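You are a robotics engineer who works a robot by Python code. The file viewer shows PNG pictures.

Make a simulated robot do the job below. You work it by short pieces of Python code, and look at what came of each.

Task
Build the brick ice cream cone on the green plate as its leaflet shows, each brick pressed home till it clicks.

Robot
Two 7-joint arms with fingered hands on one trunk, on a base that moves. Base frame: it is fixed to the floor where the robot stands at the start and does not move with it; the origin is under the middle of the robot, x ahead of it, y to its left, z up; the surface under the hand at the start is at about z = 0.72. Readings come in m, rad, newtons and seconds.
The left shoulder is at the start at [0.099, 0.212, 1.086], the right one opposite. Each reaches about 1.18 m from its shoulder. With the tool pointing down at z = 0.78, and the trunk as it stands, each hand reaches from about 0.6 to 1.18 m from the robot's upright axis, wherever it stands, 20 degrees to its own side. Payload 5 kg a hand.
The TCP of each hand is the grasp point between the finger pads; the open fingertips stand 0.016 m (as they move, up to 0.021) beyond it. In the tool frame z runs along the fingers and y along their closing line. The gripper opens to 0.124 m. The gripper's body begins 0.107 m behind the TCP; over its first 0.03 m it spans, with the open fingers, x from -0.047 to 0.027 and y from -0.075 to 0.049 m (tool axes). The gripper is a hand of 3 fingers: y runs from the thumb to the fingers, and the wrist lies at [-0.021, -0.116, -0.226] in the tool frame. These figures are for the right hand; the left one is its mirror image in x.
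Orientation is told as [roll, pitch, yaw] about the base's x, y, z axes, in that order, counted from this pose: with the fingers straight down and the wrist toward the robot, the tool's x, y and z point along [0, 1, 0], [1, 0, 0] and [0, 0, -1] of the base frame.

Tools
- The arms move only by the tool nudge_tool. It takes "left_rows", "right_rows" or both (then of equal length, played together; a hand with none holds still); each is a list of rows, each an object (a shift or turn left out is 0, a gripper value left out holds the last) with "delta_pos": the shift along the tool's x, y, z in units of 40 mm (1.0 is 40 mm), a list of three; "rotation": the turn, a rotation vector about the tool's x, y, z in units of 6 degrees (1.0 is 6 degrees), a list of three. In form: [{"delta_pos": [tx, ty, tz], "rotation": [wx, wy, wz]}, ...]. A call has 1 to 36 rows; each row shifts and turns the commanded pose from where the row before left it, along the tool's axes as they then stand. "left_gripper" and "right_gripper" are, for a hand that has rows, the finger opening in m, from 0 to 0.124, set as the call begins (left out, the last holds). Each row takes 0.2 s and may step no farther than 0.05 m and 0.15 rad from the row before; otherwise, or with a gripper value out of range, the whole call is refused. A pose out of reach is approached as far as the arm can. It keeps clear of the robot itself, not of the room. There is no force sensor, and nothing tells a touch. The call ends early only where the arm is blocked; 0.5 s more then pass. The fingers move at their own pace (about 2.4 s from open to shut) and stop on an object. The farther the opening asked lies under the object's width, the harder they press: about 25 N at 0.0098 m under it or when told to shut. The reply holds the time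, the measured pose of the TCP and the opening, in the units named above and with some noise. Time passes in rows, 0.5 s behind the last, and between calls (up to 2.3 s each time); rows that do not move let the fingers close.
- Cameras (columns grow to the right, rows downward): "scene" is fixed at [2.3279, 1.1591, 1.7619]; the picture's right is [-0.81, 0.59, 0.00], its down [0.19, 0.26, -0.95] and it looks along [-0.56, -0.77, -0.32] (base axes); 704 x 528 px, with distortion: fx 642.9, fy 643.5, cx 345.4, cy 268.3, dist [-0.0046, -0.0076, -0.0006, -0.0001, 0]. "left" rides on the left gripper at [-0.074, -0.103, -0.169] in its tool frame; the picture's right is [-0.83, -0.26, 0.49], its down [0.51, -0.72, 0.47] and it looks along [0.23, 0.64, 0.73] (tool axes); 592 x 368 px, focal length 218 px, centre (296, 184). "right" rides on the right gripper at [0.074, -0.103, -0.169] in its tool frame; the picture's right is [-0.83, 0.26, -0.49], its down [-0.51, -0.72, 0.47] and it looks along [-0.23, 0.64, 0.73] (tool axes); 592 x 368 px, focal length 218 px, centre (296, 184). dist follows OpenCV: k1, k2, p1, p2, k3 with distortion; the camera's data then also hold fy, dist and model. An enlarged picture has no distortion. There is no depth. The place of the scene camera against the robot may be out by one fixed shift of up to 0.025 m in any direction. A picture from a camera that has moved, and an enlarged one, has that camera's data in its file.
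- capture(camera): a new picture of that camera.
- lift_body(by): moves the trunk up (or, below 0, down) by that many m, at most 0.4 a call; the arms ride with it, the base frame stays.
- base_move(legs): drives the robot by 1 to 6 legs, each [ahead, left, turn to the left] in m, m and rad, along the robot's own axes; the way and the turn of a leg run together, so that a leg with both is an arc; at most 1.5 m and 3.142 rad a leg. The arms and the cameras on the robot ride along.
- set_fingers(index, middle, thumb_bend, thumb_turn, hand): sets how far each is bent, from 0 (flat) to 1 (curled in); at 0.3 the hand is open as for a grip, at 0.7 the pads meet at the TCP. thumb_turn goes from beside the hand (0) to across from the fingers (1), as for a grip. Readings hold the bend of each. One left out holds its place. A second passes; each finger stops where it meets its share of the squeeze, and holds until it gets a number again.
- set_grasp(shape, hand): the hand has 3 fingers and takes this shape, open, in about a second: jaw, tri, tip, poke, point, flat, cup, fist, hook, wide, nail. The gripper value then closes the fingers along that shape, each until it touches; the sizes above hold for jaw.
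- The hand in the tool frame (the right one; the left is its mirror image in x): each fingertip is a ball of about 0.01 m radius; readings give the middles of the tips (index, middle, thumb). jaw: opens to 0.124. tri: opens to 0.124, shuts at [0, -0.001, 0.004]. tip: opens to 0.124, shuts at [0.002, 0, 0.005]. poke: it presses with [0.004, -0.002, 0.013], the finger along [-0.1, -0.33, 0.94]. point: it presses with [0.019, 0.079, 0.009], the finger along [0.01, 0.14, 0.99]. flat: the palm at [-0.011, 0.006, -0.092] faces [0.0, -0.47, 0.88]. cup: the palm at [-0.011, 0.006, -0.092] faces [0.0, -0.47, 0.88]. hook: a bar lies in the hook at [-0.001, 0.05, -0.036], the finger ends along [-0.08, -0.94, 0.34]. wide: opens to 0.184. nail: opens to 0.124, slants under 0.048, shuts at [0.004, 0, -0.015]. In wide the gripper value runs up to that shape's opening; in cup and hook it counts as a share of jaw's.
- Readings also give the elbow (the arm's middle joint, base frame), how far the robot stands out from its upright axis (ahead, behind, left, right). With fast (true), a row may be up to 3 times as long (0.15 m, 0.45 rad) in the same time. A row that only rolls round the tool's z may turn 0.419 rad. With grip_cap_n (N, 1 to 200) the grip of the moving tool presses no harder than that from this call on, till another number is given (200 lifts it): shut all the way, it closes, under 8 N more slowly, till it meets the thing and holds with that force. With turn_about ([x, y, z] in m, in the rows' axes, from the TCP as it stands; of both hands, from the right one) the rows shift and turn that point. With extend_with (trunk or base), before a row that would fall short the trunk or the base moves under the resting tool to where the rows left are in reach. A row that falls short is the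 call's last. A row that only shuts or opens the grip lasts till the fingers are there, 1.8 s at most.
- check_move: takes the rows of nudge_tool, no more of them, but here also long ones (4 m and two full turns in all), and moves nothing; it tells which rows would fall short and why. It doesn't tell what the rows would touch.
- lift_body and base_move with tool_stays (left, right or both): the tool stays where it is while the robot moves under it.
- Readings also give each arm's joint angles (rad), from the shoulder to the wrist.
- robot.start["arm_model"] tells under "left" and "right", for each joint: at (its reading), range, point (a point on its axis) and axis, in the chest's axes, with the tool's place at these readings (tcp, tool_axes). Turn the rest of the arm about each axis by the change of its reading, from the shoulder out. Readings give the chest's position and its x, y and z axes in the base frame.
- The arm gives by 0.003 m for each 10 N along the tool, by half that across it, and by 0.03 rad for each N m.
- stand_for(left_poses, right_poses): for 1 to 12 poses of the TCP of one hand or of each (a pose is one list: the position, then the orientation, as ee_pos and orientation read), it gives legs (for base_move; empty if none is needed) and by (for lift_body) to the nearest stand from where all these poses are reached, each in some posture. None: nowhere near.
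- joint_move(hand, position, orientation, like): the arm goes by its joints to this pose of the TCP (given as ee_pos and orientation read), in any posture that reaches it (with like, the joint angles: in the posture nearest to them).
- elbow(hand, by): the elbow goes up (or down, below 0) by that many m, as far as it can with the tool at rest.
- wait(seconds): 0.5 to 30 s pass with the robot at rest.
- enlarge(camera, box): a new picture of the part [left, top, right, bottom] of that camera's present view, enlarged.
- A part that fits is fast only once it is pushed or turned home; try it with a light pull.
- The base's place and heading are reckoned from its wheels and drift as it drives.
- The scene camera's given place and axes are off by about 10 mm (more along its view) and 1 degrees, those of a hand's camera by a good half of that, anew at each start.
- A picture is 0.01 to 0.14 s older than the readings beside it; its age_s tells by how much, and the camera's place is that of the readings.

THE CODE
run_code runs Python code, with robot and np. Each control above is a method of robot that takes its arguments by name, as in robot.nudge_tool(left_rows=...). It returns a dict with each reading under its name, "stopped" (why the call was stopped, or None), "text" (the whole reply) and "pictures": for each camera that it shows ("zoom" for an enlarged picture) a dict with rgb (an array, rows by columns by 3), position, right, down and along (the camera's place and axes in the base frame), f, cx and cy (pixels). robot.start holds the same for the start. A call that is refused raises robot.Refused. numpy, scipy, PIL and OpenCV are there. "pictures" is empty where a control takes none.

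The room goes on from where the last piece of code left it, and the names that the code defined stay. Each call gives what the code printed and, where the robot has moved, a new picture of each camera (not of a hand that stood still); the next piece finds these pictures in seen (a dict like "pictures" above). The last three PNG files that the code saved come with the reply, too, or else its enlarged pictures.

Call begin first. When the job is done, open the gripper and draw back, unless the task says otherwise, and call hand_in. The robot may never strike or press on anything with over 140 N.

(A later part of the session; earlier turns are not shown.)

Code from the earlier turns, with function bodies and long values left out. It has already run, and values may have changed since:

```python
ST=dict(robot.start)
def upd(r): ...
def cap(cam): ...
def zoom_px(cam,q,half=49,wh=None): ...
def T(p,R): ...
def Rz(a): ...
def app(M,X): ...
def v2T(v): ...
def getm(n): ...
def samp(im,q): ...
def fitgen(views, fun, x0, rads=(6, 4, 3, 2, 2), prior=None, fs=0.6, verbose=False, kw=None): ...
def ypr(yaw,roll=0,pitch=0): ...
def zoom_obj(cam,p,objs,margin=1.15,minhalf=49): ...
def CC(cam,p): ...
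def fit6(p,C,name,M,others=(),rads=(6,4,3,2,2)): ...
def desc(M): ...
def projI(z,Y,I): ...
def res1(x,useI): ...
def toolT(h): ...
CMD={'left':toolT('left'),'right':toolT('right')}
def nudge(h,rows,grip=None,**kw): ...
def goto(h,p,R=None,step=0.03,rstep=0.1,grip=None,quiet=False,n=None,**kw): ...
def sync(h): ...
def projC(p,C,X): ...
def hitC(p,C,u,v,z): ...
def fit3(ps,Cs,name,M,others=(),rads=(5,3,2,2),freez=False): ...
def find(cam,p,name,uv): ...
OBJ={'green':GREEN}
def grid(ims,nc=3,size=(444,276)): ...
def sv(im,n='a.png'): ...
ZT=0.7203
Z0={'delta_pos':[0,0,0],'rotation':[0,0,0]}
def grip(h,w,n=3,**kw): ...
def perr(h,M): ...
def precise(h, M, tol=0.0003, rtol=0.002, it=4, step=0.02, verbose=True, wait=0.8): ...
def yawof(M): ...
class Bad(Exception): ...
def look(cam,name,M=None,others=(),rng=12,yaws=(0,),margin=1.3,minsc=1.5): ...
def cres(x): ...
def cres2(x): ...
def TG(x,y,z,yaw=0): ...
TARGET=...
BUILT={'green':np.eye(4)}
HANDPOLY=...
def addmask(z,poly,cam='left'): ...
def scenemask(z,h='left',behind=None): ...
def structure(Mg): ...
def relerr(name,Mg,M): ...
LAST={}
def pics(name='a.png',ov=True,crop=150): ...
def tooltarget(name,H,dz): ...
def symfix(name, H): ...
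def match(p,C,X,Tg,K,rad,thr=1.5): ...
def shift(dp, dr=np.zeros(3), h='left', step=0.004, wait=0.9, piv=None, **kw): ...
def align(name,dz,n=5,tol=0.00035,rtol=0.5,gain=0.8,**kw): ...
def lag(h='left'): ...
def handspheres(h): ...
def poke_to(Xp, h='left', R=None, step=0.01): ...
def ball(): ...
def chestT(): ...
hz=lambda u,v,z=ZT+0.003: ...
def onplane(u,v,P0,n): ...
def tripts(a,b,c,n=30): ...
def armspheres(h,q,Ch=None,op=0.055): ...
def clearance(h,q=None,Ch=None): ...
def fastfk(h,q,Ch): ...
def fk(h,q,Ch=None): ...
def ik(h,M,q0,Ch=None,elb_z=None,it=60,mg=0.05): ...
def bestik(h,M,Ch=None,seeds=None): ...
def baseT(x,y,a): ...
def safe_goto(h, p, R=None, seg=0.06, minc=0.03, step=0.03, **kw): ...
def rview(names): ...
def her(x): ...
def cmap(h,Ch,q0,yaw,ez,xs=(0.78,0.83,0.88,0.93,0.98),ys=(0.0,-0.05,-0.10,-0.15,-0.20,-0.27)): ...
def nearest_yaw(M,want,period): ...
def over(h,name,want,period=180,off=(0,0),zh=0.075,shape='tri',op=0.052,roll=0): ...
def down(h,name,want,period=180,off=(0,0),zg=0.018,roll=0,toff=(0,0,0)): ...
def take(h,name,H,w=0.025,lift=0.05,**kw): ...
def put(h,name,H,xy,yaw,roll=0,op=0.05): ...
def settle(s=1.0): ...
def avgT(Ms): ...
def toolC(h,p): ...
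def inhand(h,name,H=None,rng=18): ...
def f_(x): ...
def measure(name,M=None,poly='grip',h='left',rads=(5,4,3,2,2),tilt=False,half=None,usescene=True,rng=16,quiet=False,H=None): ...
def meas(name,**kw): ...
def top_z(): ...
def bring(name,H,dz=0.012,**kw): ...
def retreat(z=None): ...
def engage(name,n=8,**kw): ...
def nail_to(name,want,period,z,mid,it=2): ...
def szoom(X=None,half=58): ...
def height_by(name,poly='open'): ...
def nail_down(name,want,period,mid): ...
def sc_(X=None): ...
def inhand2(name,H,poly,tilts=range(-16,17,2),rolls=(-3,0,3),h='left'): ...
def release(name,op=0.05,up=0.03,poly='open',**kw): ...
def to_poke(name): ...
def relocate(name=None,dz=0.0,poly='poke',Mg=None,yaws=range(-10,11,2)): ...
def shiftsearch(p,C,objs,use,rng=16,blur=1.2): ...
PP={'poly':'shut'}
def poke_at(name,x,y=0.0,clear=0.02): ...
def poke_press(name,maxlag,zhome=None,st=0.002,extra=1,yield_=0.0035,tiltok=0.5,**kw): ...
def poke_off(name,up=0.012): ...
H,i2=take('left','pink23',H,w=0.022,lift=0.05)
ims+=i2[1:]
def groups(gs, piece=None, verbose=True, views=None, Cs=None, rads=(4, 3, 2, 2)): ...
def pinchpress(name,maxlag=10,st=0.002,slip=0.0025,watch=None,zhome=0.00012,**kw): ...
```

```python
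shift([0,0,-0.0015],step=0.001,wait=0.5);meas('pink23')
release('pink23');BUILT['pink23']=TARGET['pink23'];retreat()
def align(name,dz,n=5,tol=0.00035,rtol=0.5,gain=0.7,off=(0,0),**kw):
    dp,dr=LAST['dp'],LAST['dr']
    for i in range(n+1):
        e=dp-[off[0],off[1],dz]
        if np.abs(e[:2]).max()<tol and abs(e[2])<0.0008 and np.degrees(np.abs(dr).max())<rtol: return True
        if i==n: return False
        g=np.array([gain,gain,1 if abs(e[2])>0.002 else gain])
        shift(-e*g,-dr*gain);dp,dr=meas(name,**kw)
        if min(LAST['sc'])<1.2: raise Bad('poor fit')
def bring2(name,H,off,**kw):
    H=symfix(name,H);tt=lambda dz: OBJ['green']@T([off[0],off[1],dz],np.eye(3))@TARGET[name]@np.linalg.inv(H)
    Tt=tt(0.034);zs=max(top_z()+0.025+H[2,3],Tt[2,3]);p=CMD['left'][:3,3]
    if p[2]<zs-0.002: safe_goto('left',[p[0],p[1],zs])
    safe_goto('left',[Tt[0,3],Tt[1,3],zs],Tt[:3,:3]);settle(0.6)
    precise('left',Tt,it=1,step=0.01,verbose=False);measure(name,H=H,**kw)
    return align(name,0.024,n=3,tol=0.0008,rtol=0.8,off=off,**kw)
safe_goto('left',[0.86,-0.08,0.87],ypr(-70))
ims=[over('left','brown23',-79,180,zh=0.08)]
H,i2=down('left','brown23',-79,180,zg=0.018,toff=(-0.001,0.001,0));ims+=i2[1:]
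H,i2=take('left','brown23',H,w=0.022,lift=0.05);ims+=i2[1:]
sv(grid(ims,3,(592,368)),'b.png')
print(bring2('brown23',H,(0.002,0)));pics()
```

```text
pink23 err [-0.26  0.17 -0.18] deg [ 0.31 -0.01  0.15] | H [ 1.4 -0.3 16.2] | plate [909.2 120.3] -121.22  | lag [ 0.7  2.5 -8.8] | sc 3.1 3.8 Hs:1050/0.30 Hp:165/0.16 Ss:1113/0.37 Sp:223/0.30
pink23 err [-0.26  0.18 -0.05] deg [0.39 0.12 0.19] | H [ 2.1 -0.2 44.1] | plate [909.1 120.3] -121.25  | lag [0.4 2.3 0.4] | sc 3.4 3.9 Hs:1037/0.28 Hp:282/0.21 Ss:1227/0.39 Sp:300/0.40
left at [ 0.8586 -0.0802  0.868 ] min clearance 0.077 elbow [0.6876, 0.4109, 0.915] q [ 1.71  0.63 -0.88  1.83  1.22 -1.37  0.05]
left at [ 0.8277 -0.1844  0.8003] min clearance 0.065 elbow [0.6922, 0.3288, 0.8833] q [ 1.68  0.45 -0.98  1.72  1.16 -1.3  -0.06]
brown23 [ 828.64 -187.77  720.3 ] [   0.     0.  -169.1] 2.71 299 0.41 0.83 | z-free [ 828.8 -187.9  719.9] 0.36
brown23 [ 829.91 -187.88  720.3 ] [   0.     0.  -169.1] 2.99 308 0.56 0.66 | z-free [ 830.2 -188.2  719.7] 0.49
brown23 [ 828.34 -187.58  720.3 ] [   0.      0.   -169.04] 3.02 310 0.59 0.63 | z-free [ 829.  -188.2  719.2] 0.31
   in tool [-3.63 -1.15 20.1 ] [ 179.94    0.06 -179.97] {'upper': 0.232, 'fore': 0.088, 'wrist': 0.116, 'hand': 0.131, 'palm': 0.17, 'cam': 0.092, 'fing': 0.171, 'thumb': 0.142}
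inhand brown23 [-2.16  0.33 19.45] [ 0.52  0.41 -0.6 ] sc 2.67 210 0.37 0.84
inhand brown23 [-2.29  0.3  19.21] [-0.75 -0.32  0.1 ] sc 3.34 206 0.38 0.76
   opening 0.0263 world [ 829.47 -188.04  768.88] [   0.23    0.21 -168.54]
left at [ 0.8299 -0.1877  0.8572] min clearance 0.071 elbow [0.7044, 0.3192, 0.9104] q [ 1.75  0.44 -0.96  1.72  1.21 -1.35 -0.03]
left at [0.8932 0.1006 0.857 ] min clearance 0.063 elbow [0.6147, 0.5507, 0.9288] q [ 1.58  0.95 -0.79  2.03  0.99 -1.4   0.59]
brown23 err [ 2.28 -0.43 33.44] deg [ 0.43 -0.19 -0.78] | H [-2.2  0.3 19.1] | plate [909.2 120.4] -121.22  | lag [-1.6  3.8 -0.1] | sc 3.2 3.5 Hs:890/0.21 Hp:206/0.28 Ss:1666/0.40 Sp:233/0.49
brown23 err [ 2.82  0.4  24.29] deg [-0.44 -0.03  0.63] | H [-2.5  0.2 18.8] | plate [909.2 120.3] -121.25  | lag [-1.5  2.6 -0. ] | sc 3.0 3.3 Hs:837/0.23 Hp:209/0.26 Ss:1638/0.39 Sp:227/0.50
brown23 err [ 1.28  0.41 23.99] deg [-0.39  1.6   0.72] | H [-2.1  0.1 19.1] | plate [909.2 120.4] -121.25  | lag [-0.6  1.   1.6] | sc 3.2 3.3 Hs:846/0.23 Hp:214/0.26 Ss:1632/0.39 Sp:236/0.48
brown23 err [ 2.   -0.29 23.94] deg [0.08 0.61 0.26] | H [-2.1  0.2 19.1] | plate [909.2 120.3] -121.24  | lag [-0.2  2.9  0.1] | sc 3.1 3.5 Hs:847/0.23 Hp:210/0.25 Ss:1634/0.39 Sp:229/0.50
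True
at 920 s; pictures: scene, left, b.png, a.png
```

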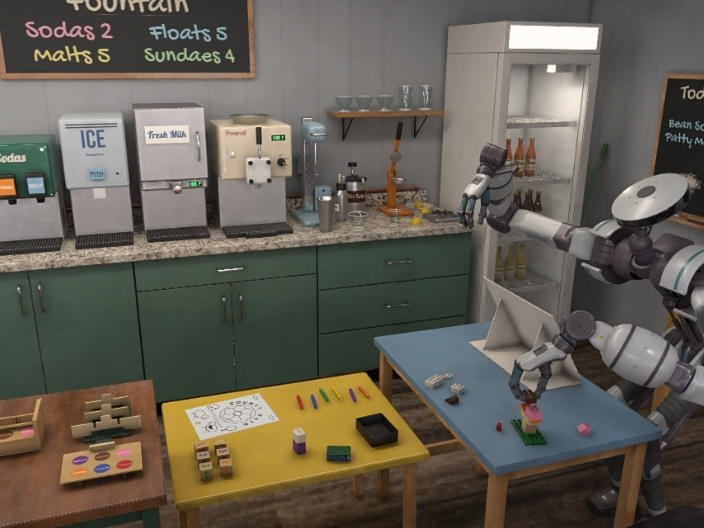

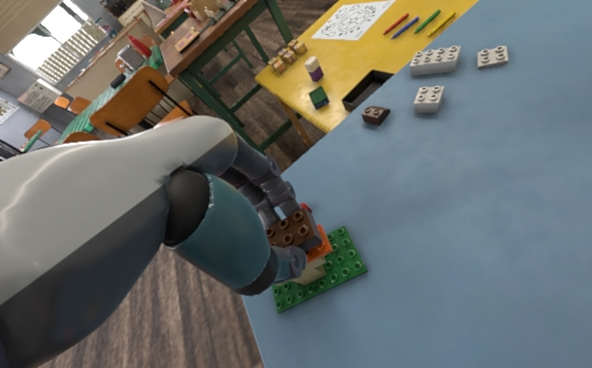

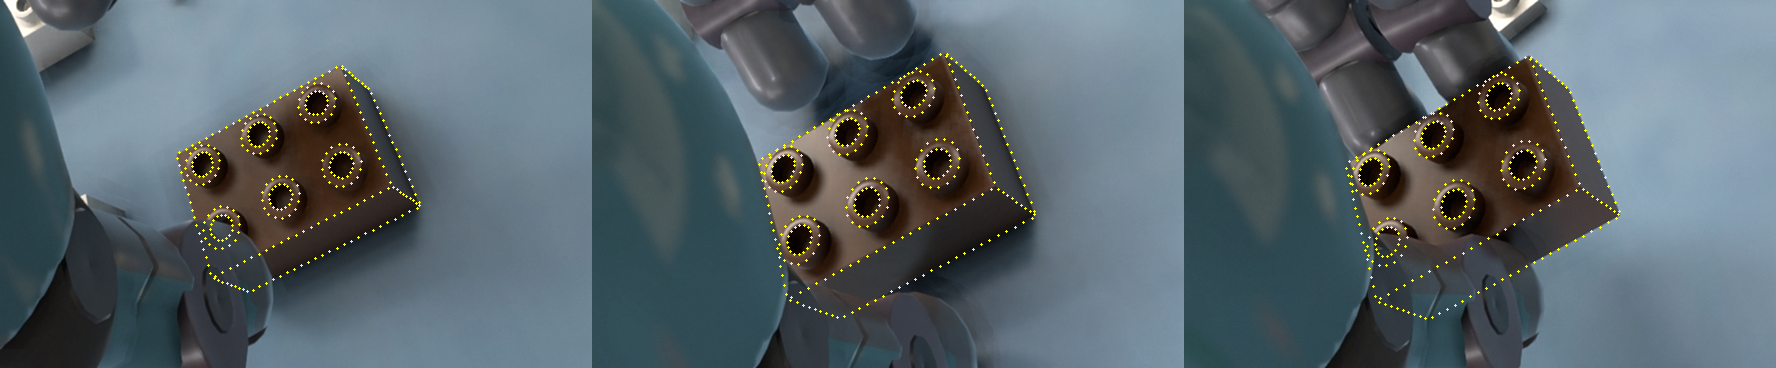

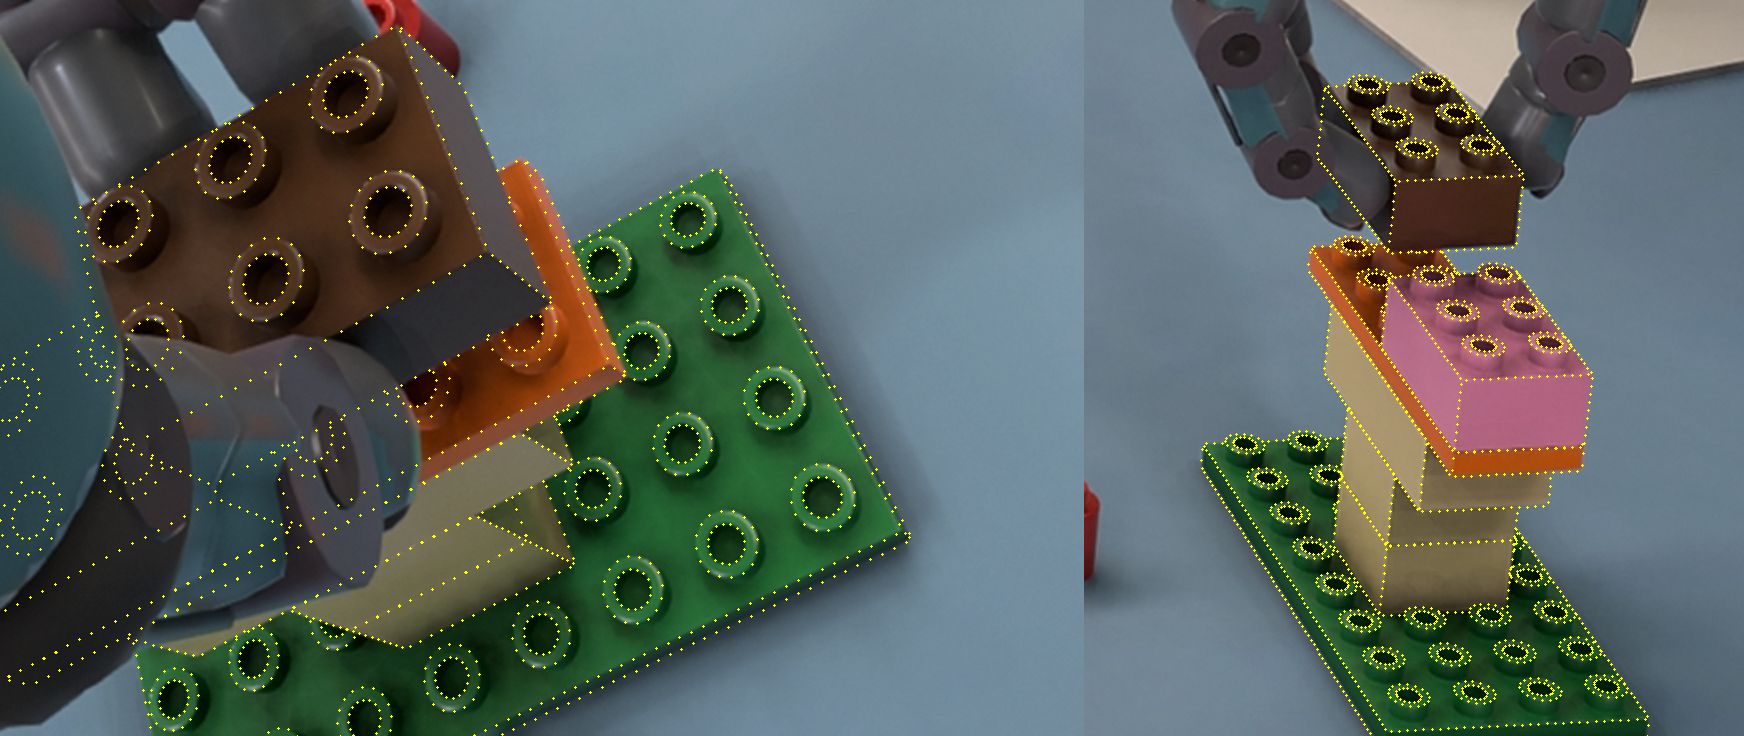

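```python
shift([0,0,-0.009],step=0.003);meas('brown23')
print(align('brown23',0.010,n=2,tol=0.0007,rtol=0.7,off=(0.001,0)))
print(align('brown23',0.0065,n=4,tol=0.0005,rtol=0.6,off=(0.0001,0)))
LAST['lag0']=lag()[2]
if engage('brown23'): print(pinchpress('brown23',12,watch=['orange','tan24','pink23']))
pics(ov=False)
```

```text
brown23 err [ 1.66  0.35 15.23] deg [ 0.18 -1.2  -0.3 ] | H [-2.3  0.3 19. ] | plate [909.2 120.4] -121.28  | lag [0.1 3.4 0.2] | sc 3.0 3.3 Hs:787/0.26 Hp:209/0.24 Ss:1573/0.40 Sp:224/0.37
brown23 err [ 0.86  0.07 10.23] deg [-0.3  -0.47 -0.12] | H [-2.3  0.4 19.1] | plate [909.2 120.4] -121.26  | lag [-0.9  2.1 -0.9] | sc 3.0 3.6 Hs:747/0.29 Hp:204/0.28 Ss:1537/0.39 Sp:223/0.40
True
brown23 err [0.48 0.46 6.15] deg [ 0.25 -0.1  -0.09] | H [-2.3  0.3 19.1] | plate [909.1 120.2] -121.25  | lag [0.2 0.8 0.4] | sc 3.3 3.7 Hs:777/0.27 Hp:206/0.27 Ss:1500/0.39 Sp:219/0.41
True
brown23 err [0.39 0.44 4.14] deg [ 0.22 -0.14 -0.07] | H [-2.3  0.4 19.2] | plate [909.1 120.2] -121.24  | lag [-0.   1.3  0.1] | sc 3.3 3.6 Hs:752/0.26 Hp:204/0.28 Ss:1493/0.38 Sp:217/0.39
brown23 err [0.07 0.08 3.32] deg [-0.02  0.37  0.22] | H [-2.   0.1 18.8] | plate [909.  120.1] -122.02  | lag [-1.5  1.5  0.8] | sc 2.9 3.5 Hs:751/0.26 Hp:207/0.28 Ss:1509/0.37 Sp:215/0.36
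brown23 err [0.08 0.07 3.14] deg [0.1  0.18 0.17] | H [-2.   0.1 18.5] | plate [909.3 120.6] -121.93  | lag [-0.7  1.5 -0.8] | sc 3.2 3.6 Hs:752/0.26 Hp:201/0.27 Ss:1496/0.37 Sp:216/0.39
        group orange [-0.38  0.    0.28] [-0.43 -0.04 -0.05]
brown23 err [0.09 0.12 2.93] deg [ 0.3  -0.01  0.17] | H [-2.   0.1 18.3] | plate [909.3 120.5] -121.93  | lag [-0.7  1.5 -2.3] | sc 3.2 3.6 Hs:742/0.27 Hp:201/0.31 Ss:1507/0.37 Sp:213/0.36
        group orange [-0.36  0.02  0.3 ] [-0.45 -0.04 -0.01]
brown23 err [0.07 0.11 2.85] deg [0.31 0.   0.15] | H [-1.9  0.1 18.1] | plate [909.3 120.5] -121.93  | lag [-0.5  1.5 -4.5] | sc 3.2 3.6 Hs:740/0.26 Hp:201/0.30 Ss:1507/0.38 Sp:210/0.38
        group orange [-0.37 -0.01  0.3 ] [-0.5  -0.01 -0.04]
brown23 err [0.18 0.13 2.49] deg [ 0.31 -0.14  0.18] | H [-2.   0.2 17.8] | plate [909.3 120.5] -121.92  | lag [-0.8  2.5 -6.2] | sc 3.4 3.6 Hs:748/0.24 Hp:199/0.30 Ss:1500/0.41 Sp:205/0.32
        group orange [-0.19  0.02  0.29] [-0.41  0.22 -0.06]
brown23 err [0.43 0.2  1.09] deg [ 0.38 -0.68  0.16] | H [-2.1  0.2 17.7] | plate [909.2 120.5] -121.9  | lag [-1.3  2.1 -6.2] | sc 3.3 3.6 Hs:729/0.25 Hp:197/0.26 Ss:1479/0.46 Sp:205/0.34
        group orange [-0.33  0.09  0.48] [-0.47  0.72 -0.13]
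brown23 err [0.2 0.2 0.1] deg [-0.12  0.1   0.25] | H [-2.   0.1 17.5] | plate [909.2 120.5] -121.89  | lag [-0.9  1.9 -7.6] | sc 3.2 3.6 Hs:725/0.20 Hp:195/0.29 Ss:1425/0.44 Sp:198/0.33
        group orange [0.   0.04 0.38] [-0.33  0.71 -0.09]
True
at 935 s; pictures: scene, left, a.png
```

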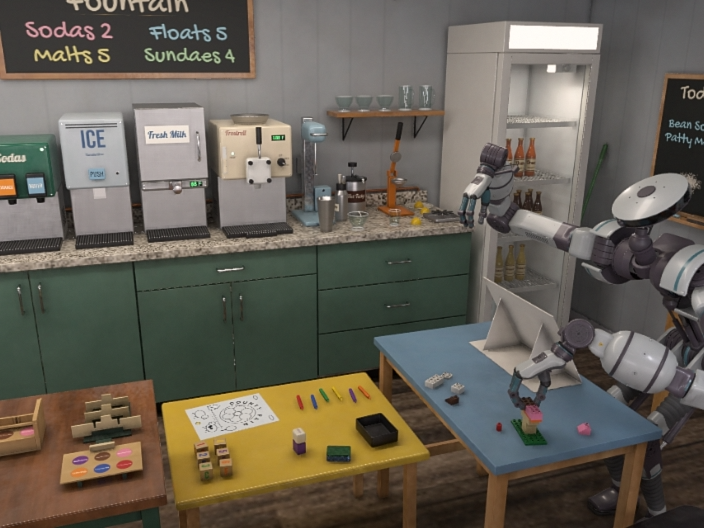

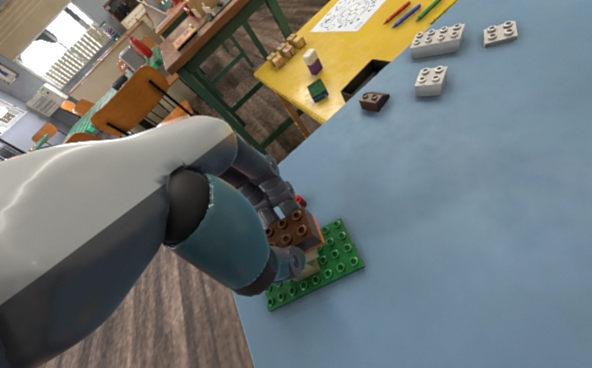

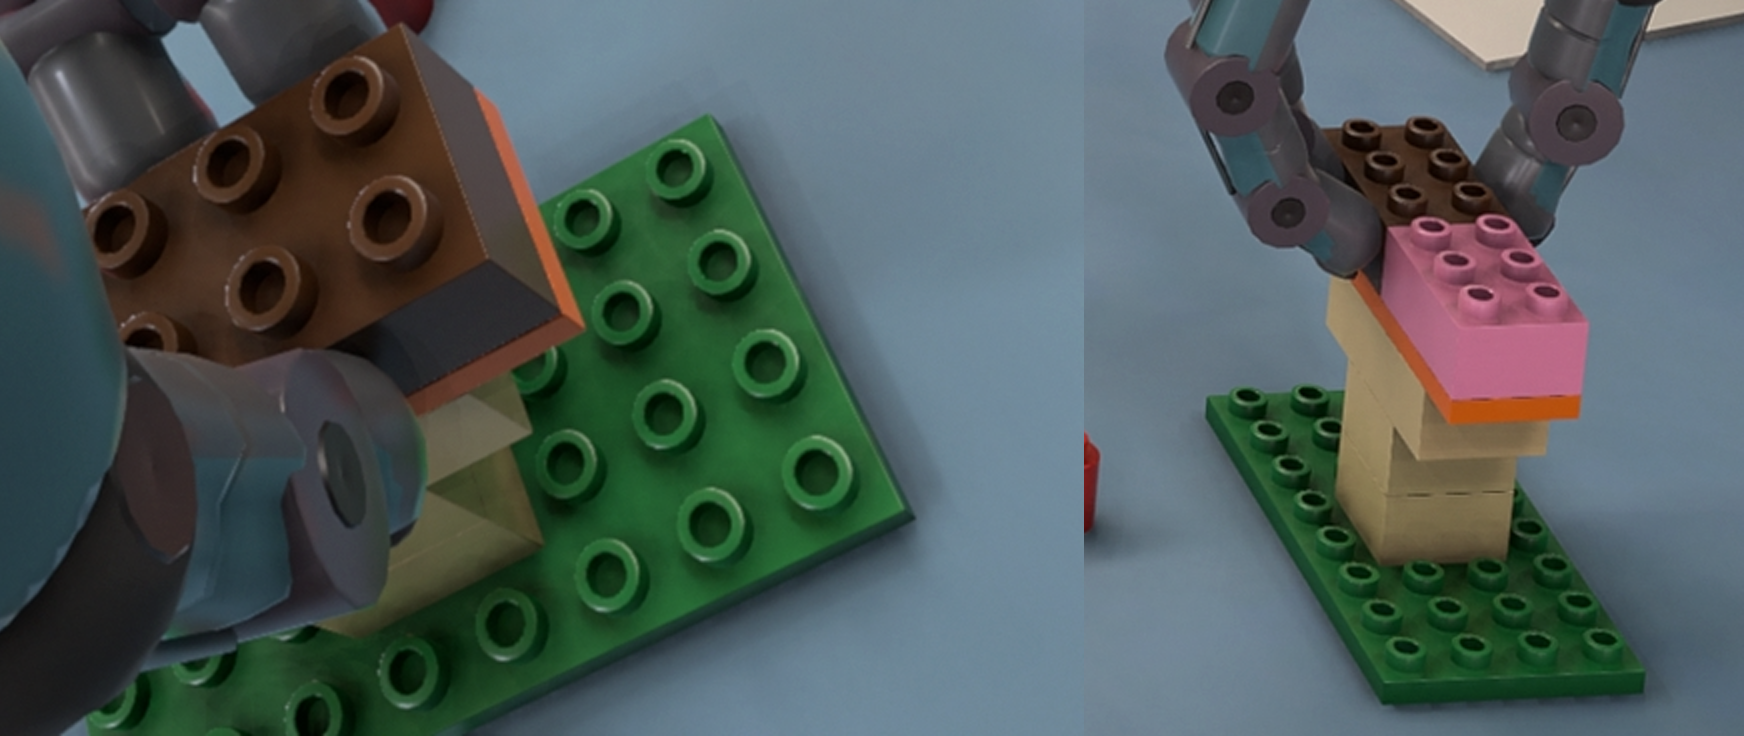

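```python
release('brown23',up=0.05);BUILT['brown23']=TARGET['brown23']
groups([['tanA'],['tanB'],['tan24'],['orange'],['pink23'],['brown23']]);pics(ov=False)
```

```text
brown23 err [ 0.09  0.06 -0.01] deg [0.07 0.07 0.17] | H [-2.3 -0.  66.7] | plate [909.1 120.5] -121.86  | lag [1.  2.3 0.5] | sc 3.1 3.7 Hs:777/0.23 Hp:289/0.26 Ss:1510/0.46 Sp:288/0.45
        group tanA [ 0.18 -0.14  0.43] [-0.65 -1.16  0.22]
        group tanB [ 0.12 -0.09 -0.14] [-0.44 -0.38  0.13]
        group tan24 [ 0.08 -0.01  0.63] [-0.35  0.49  0.05]
        group orange [0.18 0.07 0.81] [-0.53  0.39  0.03]
        group pink23 [0.03 0.29 0.52] [-0.06  0.75  0.01]
        group brown23 [0.24 0.2  0.15] [-0.24  0.1   0.2 ]
at 941 s; pictures: scene, left, a.png
```

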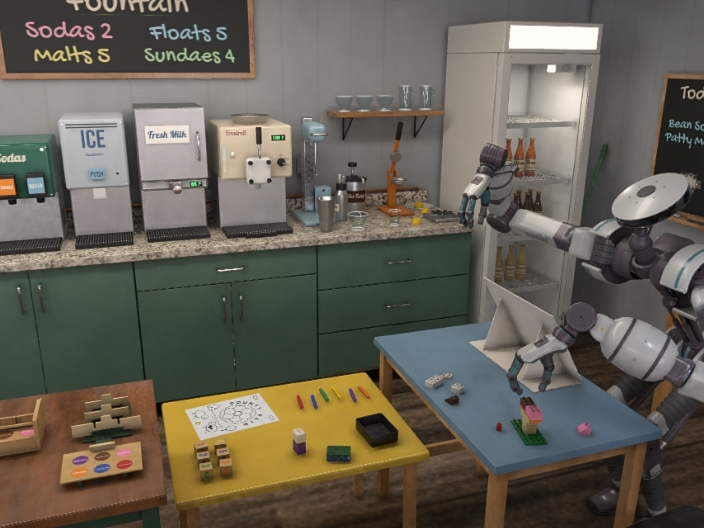

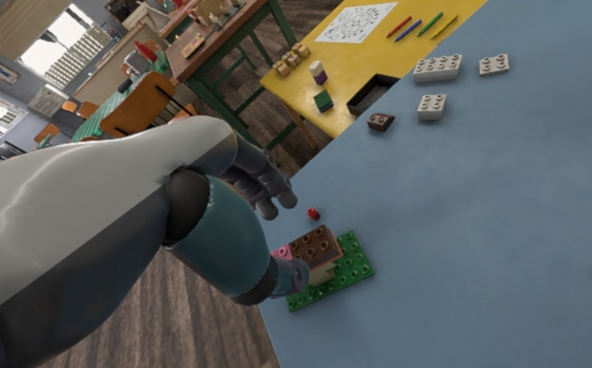

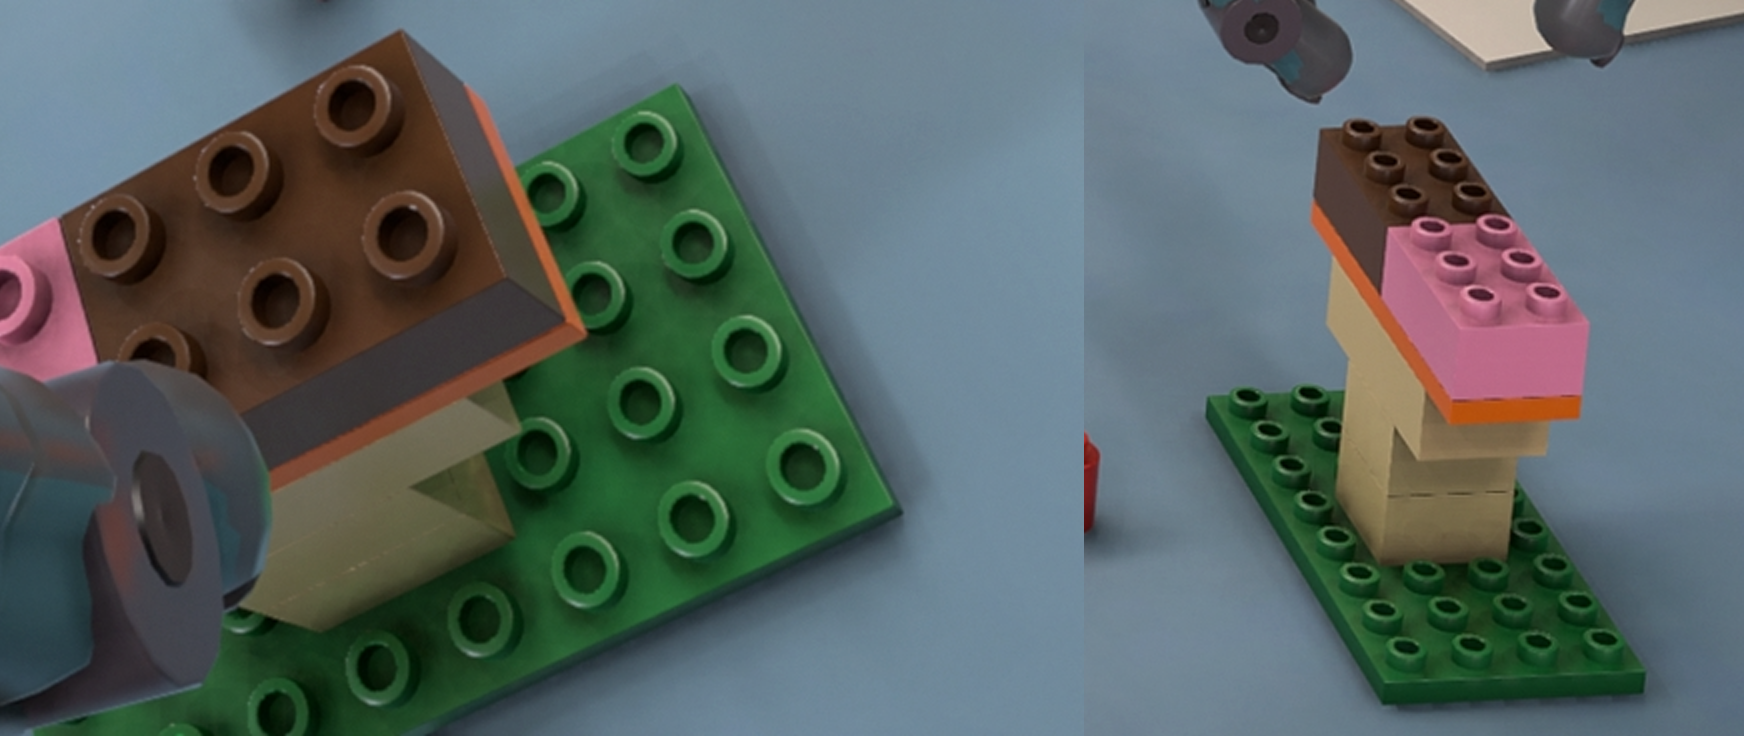

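```python
def to_shut(name,yawoff=0):
    Mp=LAST['M'];zt=max(top_z(),Mp[2,3]+getm(name)['h']+0.005)
    if CMD['left'][2,3]<zt+0.04: goto('left',[CMD['left'][0,3],CMD['left'][1,3],zt+0.04],step=0.015,quiet=True)
    if ST['left_shape']!='tri': upd(robot.set_grasp(shape='tri',hand='left'))
    nudge('left',[Z0],None,grip_cap_n=200);grip('left',0.0,4)
    goto('left',CMD['left'][:3,3],ypr(yawof(OBJ['green'])+90+yawoff,0,-4),quiet=True);settle(0.7);measure(name,Mp,**PP)
del BUILT['brown23']
to_shut('brown23');poke_at('brown23',-0.001,0.0003,clear=0.0175);poke_press('brown23',15,st=0.003);poke_off('brown23',0.035)
BUILT['brown23']=TARGET['brown23'];groups([['orange','tan24'],['pink23'],['brown23']]);pics(ov=False)
```

```text
brown23 err [0.04 0.15 0.  ] deg [0.34 0.17 0.05] | H [-1.8 -4.1 66.5] | plate [909.1 120.5] -121.85  | lag [-0.8  3.   0.2] | sc 3.0 3.6 Hs:1044/0.26 Hp:270/0.25 Ss:1512/0.47 Sp:288/0.46
   ball [ -1.1  -0.1 106.9] over top 17.6 [-0.6  1.9  0.5]
brown23 err [ 0.17  0.16 -0.11] deg [ 0.73 -0.09  0.03] | H [-23.9  -3.7  38.7] | plate [909.1 120.6] -121.92  | lag [-1.   2.6 -0.1] | sc 3.0 3.5 Hs:976/0.29 Hp:253/0.21 Ss:1472/0.46 Sp:78/0.40
      ball [ -0.2  -0.1 104.5] tips moved [[0.0, 0.0, 0.0], [0.0, 0.0, 0.0], [0.0, 0.0, 0.0]]
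brown23 err [ 0.2   0.15 -0.15] deg [ 0.6  -0.08  0.05] | H [-23.8  -4.   38.4] | plate [909.2 120.6] -121.9  | lag [-1.2  1.4 -1.9] | sc 3.0 3.4 Hs:969/0.28 Hp:253/0.17 Ss:1461/0.46 Sp:74/0.36
      ball [ -0.1   0.1 104.1] tips moved [[0.5, 1.2, -0.7], [0.0, 0.0, 0.0], [0.0, 0.0, 0.0]]
brown23 err [ 0.13  0.2  -0.22] deg [ 0.5  -0.14  0.11] | H [-23.8  -4.4  38.2] | plate [909.2 120.5] -121.9  | lag [-0.9  1.  -4.7] | sc 3.1 3.4 Hs:960/0.27 Hp:252/0.21 Ss:1509/0.43 Sp:75/0.42
      ball [ -0.1   0.4 103.9] tips moved [[0.0, 0.1, -1.0], [0.0, 0.0, 0.0], [0.0, 0.0, 0.0]]
brown23 err [ 0.14  0.23 -0.22] deg [ 0.52 -0.16  0.05] | H [-23.6  -4.9  38. ] | plate [909.2 120.5] -121.88  | lag [-0.6  1.1 -8.4] | sc 2.7 3.5 Hs:970/0.28 Hp:249/0.19 Ss:1499/0.42 Sp:74/0.46
      ball [  0.    0.7 103.7] tips moved [[0.0, 0.1, -1.0], [0.0, 0.0, 0.0], [0.0, 0.0, 0.0]]
brown23 err [ 0.14  0.16 -0.22] deg [ 0.39 -0.14  0.13] | H [-23.7  -5.   37.9] | plate [909.2 120.5] -121.9  | lag [ -0.6   1.2 -11.3] | sc 3.0 3.5 Hs:979/0.27 Hp:253/0.21 Ss:1513/0.42 Sp:78/0.41
      ball [ -0.1   0.6 103.6] tips moved [[0.0, 0.1, -1.0], [0.0, 0.0, 0.0], [0.0, 0.0, 0.0]]
brown23 err [ 0.12  0.16 -0.21] deg [ 0.32 -0.13  0.11] | H [-23.6  -5.2  37.8] | plate [909.2 120.6] -121.9  | lag [ -0.6   1.2 -14.2] | sc 3.0 3.5 Hs:989/0.26 Hp:253/0.23 Ss:1511/0.41 Sp:78/0.40
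      ball [ -0.    0.8 103.5] tips moved [[0.0, 0.1, -1.0], [0.0, 0.0, 0.0], [0.0, 0.0, 0.0]]
brown23 err [ 0.11  0.23 -0.3 ] deg [ 0.47 -0.04  0.08] | H [-23.4  -5.3  37.8] | plate [909.2 120.6] -121.89  | lag [ -0.7   1.2 -17.1] | sc 2.9 3.5 Hs:976/0.26 Hp:251/0.24 Ss:1496/0.42 Sp:73/0.49
      ball [  0.1   0.7 103.4] tips moved [[0.0, 0.1, -1.0], [0.0, 0.0, 0.0], [0.0, 0.0, 0.0]]
brown23 err [ 0.02  0.14 -0.09] deg [0.16 0.03 0.18] | H [-24.1  -6.   71.2] | plate [908.4 120.8] -121.92  | lag [-0.5  3.1  0.6] | sc 2.9 3.7 Hs:1033/0.29 Hp:338/0.29 Ss:1553/0.45 Sp:285/0.48
        group orange [0.21 0.11 0.67] [-0.56  0.15  0.11]
        group pink23 [0.01 0.33 0.32] [0.09 0.6  0.16]
        group brown23 [0.18 0.3  0.09] [-0.25  0.08  0.22]
at 965 s; pictures: scene, left, a.png
```

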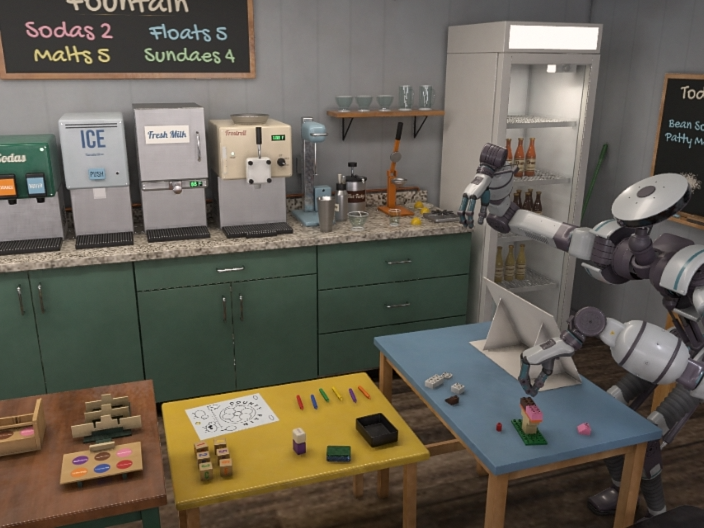

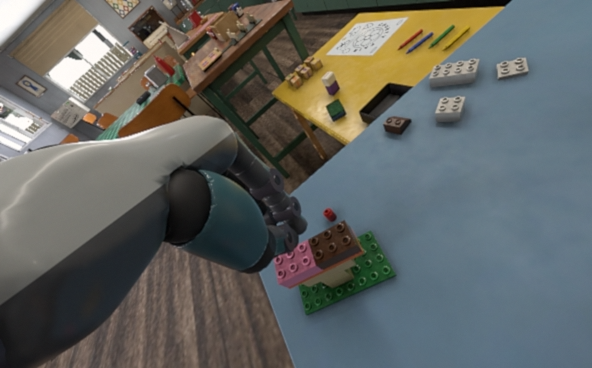

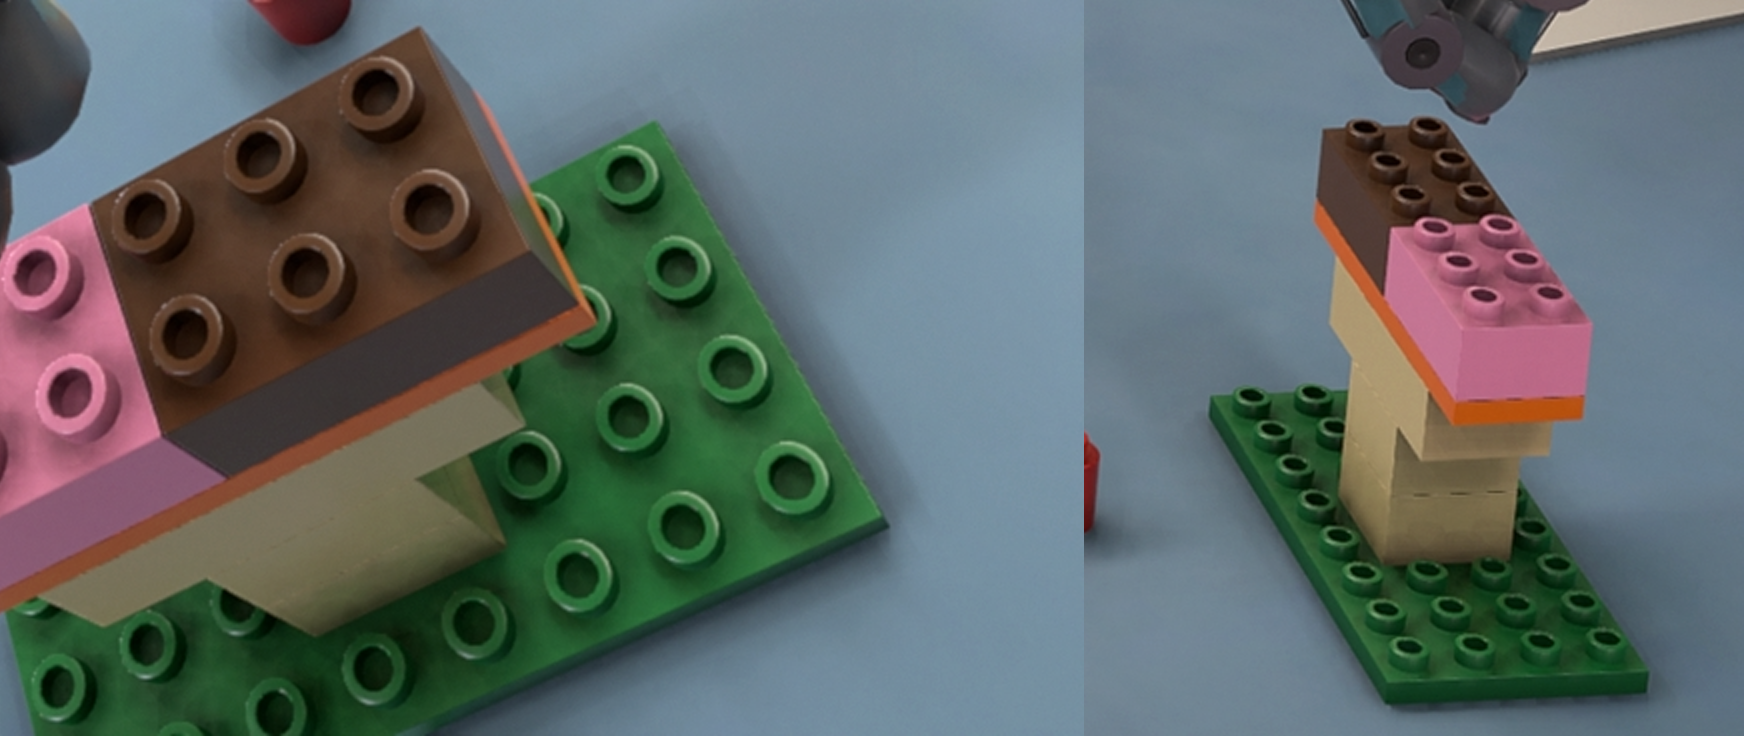

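```python
def view_from(rel,yawoff,pitch=0,roll=0):
    # TCP at rel (plate frame), moving over the top of the tower
    X=app(OBJ['green'],rel);R=ypr(yawof(OBJ['green'])+90+yawoff,roll,pitch);zs=max(top_z()+0.04,X[2]);p=CMD['left'][:3,3]
    if p[2]<zs-0.003: goto('left',[p[0],p[1],zs],step=0.02,quiet=True)
    safe_goto('left',[X[0],X[1],max(zs,p[2])],R)
    if X[2]<max(zs,p[2])-0.003: safe_goto('left',X,R)
    settle(0.8)
def inspect(gs,poly='shut',nm='a.png',rads=(4,3,2,2)):
    Mg=OBJ['green'];p=cap('left');o=structure(Mg);z1=zoom_obj('left',p,o,1.05);addmask(z1,HANDPOLY[poly]);C1=CC('left',z1)
    ps=cap('scene');z2=zoom_px('scene',projC(ps,CC('scene',ps),(Mg[:3,3]+[0,0,(top_z()-ZT)/2])[None])[0],58);scenemask(z2);C2=CC('scene',z2)
    s,sc,d=shiftsearch(z1,C1,o,range(len(o)),14);C1=T(-d,np.eye(3))@C1
    out=groups(gs,views=[z1,z2],Cs=(C1,C2),rads=(6,)+rads);return z1,z2,out
GS=[['pink23'],['brown23'],['orange','tan24','tanA','tanB']];ims=[]
for rel,yo in(([-0.07,-0.005,0.135],0),([-0.06,-0.03,0.135],35),([-0.07,0.02,0.135],-50)):
    view_from(rel,yo);z1,z2,out=inspect(GS);ims.append(z1['rgb'])
sv(grid(ims+[np.asarray(z2['rgb'])[100:430,90:620]],2,(888,552)))
```

```text
left at [0.9376 0.1849 0.8608] min clearance 0.213 elbow [0.5866, 0.5913, 0.9549] q [ 1.55  1.07 -0.74  1.92  1.11 -1.3   0.41]
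left at [0.937  0.1851 0.8532] min clearance 0.212 elbow [0.5824, 0.595, 0.9507] q [ 1.54  1.07 -0.74  1.92  1.1  -1.28  0.41]
        group pink23 [0.01 0.32 0.38] [0.06 0.44 0.15]
        group brown23 [0.05 0.21 0.21] [-0.49 -0.02  0.12]
        group orange [0.2  0.16 0.67] [-0.35  0.27  0.12]
left at [0.9121 0.1898 0.8527] min clearance 0.168 elbow [0.5966, 0.5759, 0.9398] q [ 1.55  1.02 -0.78  2.07  0.77 -1.64  1.1 ]
        group pink23 [0.02 0.41 0.32] [0.18 0.65 0.2 ]
        group brown23 [0.23 0.25 0.1 ] [-0.43  0.05  0.17]
        group orange [0.19 0.13 0.6 ] [-0.26  0.29  0.04]
left at [0.9592 0.1711 0.8531] min clearance 0.277 elbow [0.6248, 0.5414, 0.9442] q [ 1.63  0.93 -0.74  1.58  1.64 -1.39 -0.67]
        group pink23 [0.4  0.19 0.27] [0.1  0.31 0.19]
        group brown23 [0.34 0.01 0.29] [-0.55 -0.07  0.08]
        group orange [0.36 0.04 0.43] [-0.19  0.36  0.1 ]
at 975 s; pictures: scene, left, a.png
```

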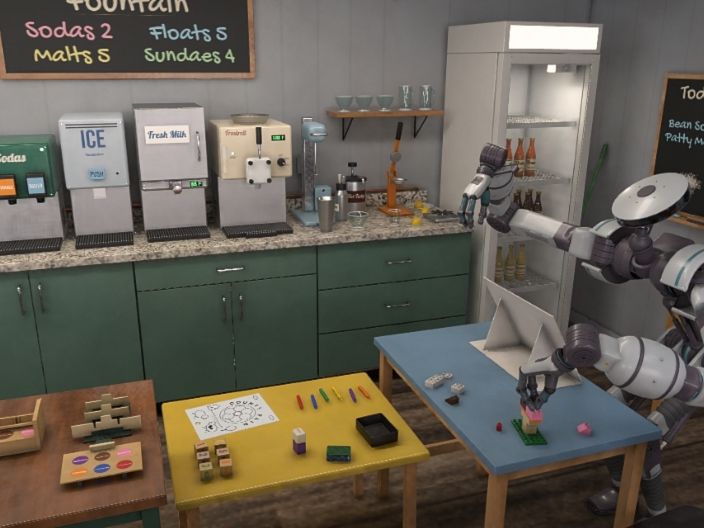

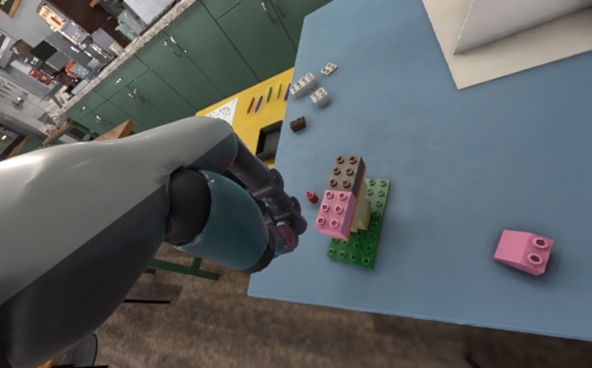

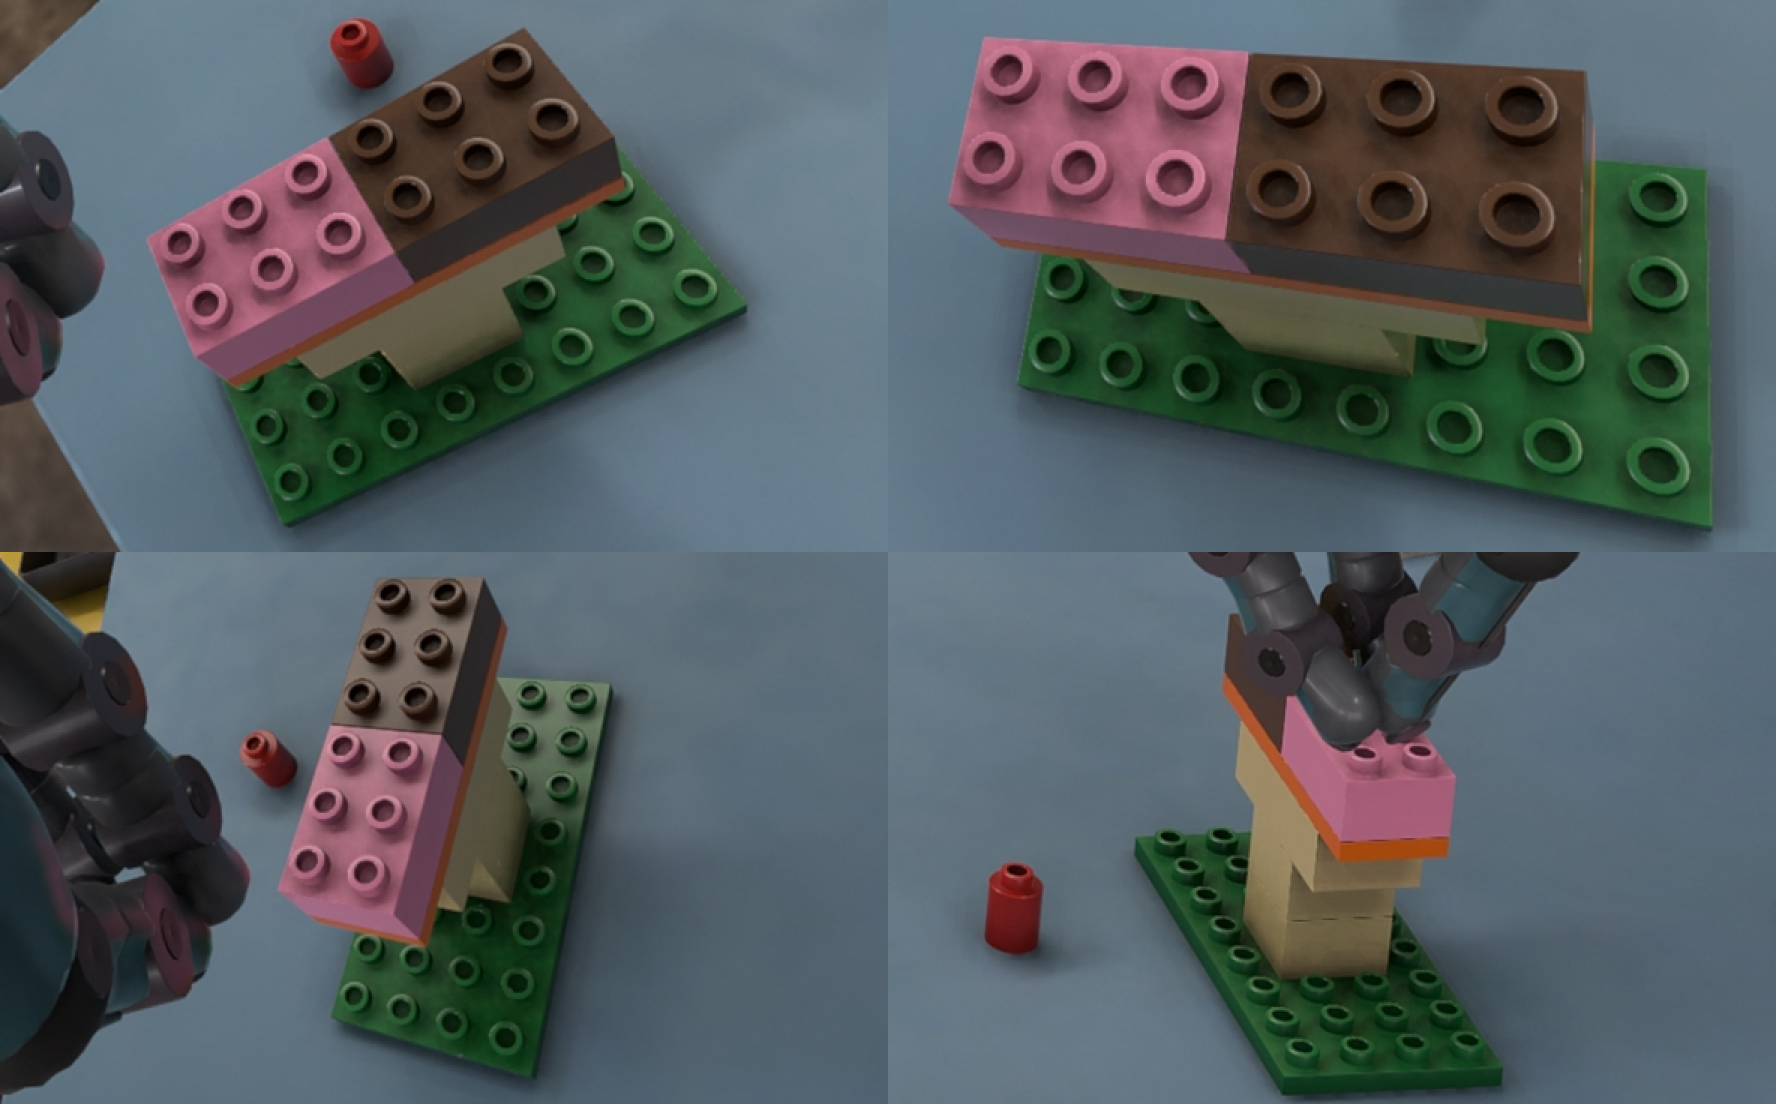

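```python
grip('left',0.052,2);safe_goto('left',[0.92,0.0,0.87],ypr(-75))
ims=[over('left','white22',-80,90,zh=0.08)]
H,i2=down('left','white22',-80,90,zg=0.0175,toff=(-0.0003,0.001,0));ims+=i2[1:]
H,i2=take('left','white22',H,w=0.023,lift=0.05);ims+=i2[1:]
sv(grid(ims,3,(592,368)),'b.png')
bring('white22',H);print(align('white22',0.0065,tol=0.0005));pics()
```

```text
left at [0.9193 0.0014 0.8691] min clearance 0.161 elbow [0.6745, 0.4551, 0.9288] q [ 1.71  0.73 -0.83  1.7   1.39 -1.36 -0.25]
left at [ 0.8919 -0.1757  0.7996] min clearance 0.124 elbow [0.6978, 0.3218, 0.8988] q [ 1.72  0.44 -0.98  1.55  1.23 -1.26 -0.21]
white22 [ 894.58 -177.78  720.3 ] [  0.     0.   100.24] 3.27 220 0.31 0.88 | z-free [ 894.6 -177.8  720.3] 0.34
white22 [ 894.81 -176.66  720.3 ] [  0.     0.   100.22] 3.4 220 0.56 0.65 | z-free [ 895.4 -177.2  719.2] 0.34
white22 [ 893.43 -175.78  720.3 ] [  0.     0.   100.26] 3.62 230 0.3 0.83 | z-free [ 893.5 -175.8  720.2] 0.3
   in tool [-1.49  0.14 17.3 ] [179.94  -0.06 -90.3 ] {'upper': 0.227, 'fore': 0.13, 'wrist': 0.176, 'hand': 0.191, 'palm': 0.225, 'cam': 0.147, 'fing': 0.226, 'thumb': 0.199}
inhand white22 [ 0.01  1.96 17.2 ] [1.25 1.18 0.26] sc 2.6 130 0.4 0.78
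inhand white22 [ 0.27  2.04 17.5 ] [0.03 0.21 0.14] sc 3.22 144 0.41 0.83
   opening 0.029 world [ 895.6  -177.15  770.5 ] [-1.39 -1.27 99.88]
left at [ 0.8935 -0.1753  0.8596] min clearance 0.133 elbow [0.7133, 0.3144, 0.9268] q [ 1.79  0.44 -0.96  1.55  1.29 -1.33 -0.19]
left at [0.9024 0.1229 0.8588] min clearance 0.121 elbow [0.6013, 0.5696, 0.9352] q [ 1.55  1.   -0.76  2.01  1.03 -1.33  0.55]
white22 err [-0.87 -0.99 24.96] deg [ 0.76 -0.66 -1.32] | H [ 0.1  2.1 17.4] | plate [908.6 121. ] -121.93  | lag [-1.4  2.3  2.5] | sc 3.0 3.5 Hs:1151/0.27 Hp:145/0.28 Ss:1734/0.46 Sp:155/0.60
white22 err [-0.91 -0.49 12.26] deg [-0.29 -0.28  0.1 ] | H [-0.   2.  17.4] | plate [908.6 121. ] -121.97  | lag [-0.3  4.1  2.1] | sc 2.9 3.7 Hs:1088/0.27 Hp:143/0.25 Ss:1590/0.43 Sp:158/0.58
white22 err [0.65 0.21 6.44] deg [0.79 0.5  0.46] | H [-0.   1.3 17.5] | plate [908.5 121. ] -121.97  | lag [-0.6  2.8  2.4] | sc 2.8 3.6 Hs:1050/0.28 Hp:146/0.26 Ss:1534/0.43 Sp:163/0.63
white22 err [-0.32  0.2   6.68] deg [ 0.26 -0.34  0.49] | H [-0.1  1.7 17.3] | plate [908.5 121. ] -121.97  | lag [-1.6  2.4  1.5] | sc 3.0 3.5 Hs:1044/0.28 Hp:145/0.24 Ss:1536/0.42 Sp:164/0.61
True
at 1002 s; pictures: scene, left, b.png, a.png
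```

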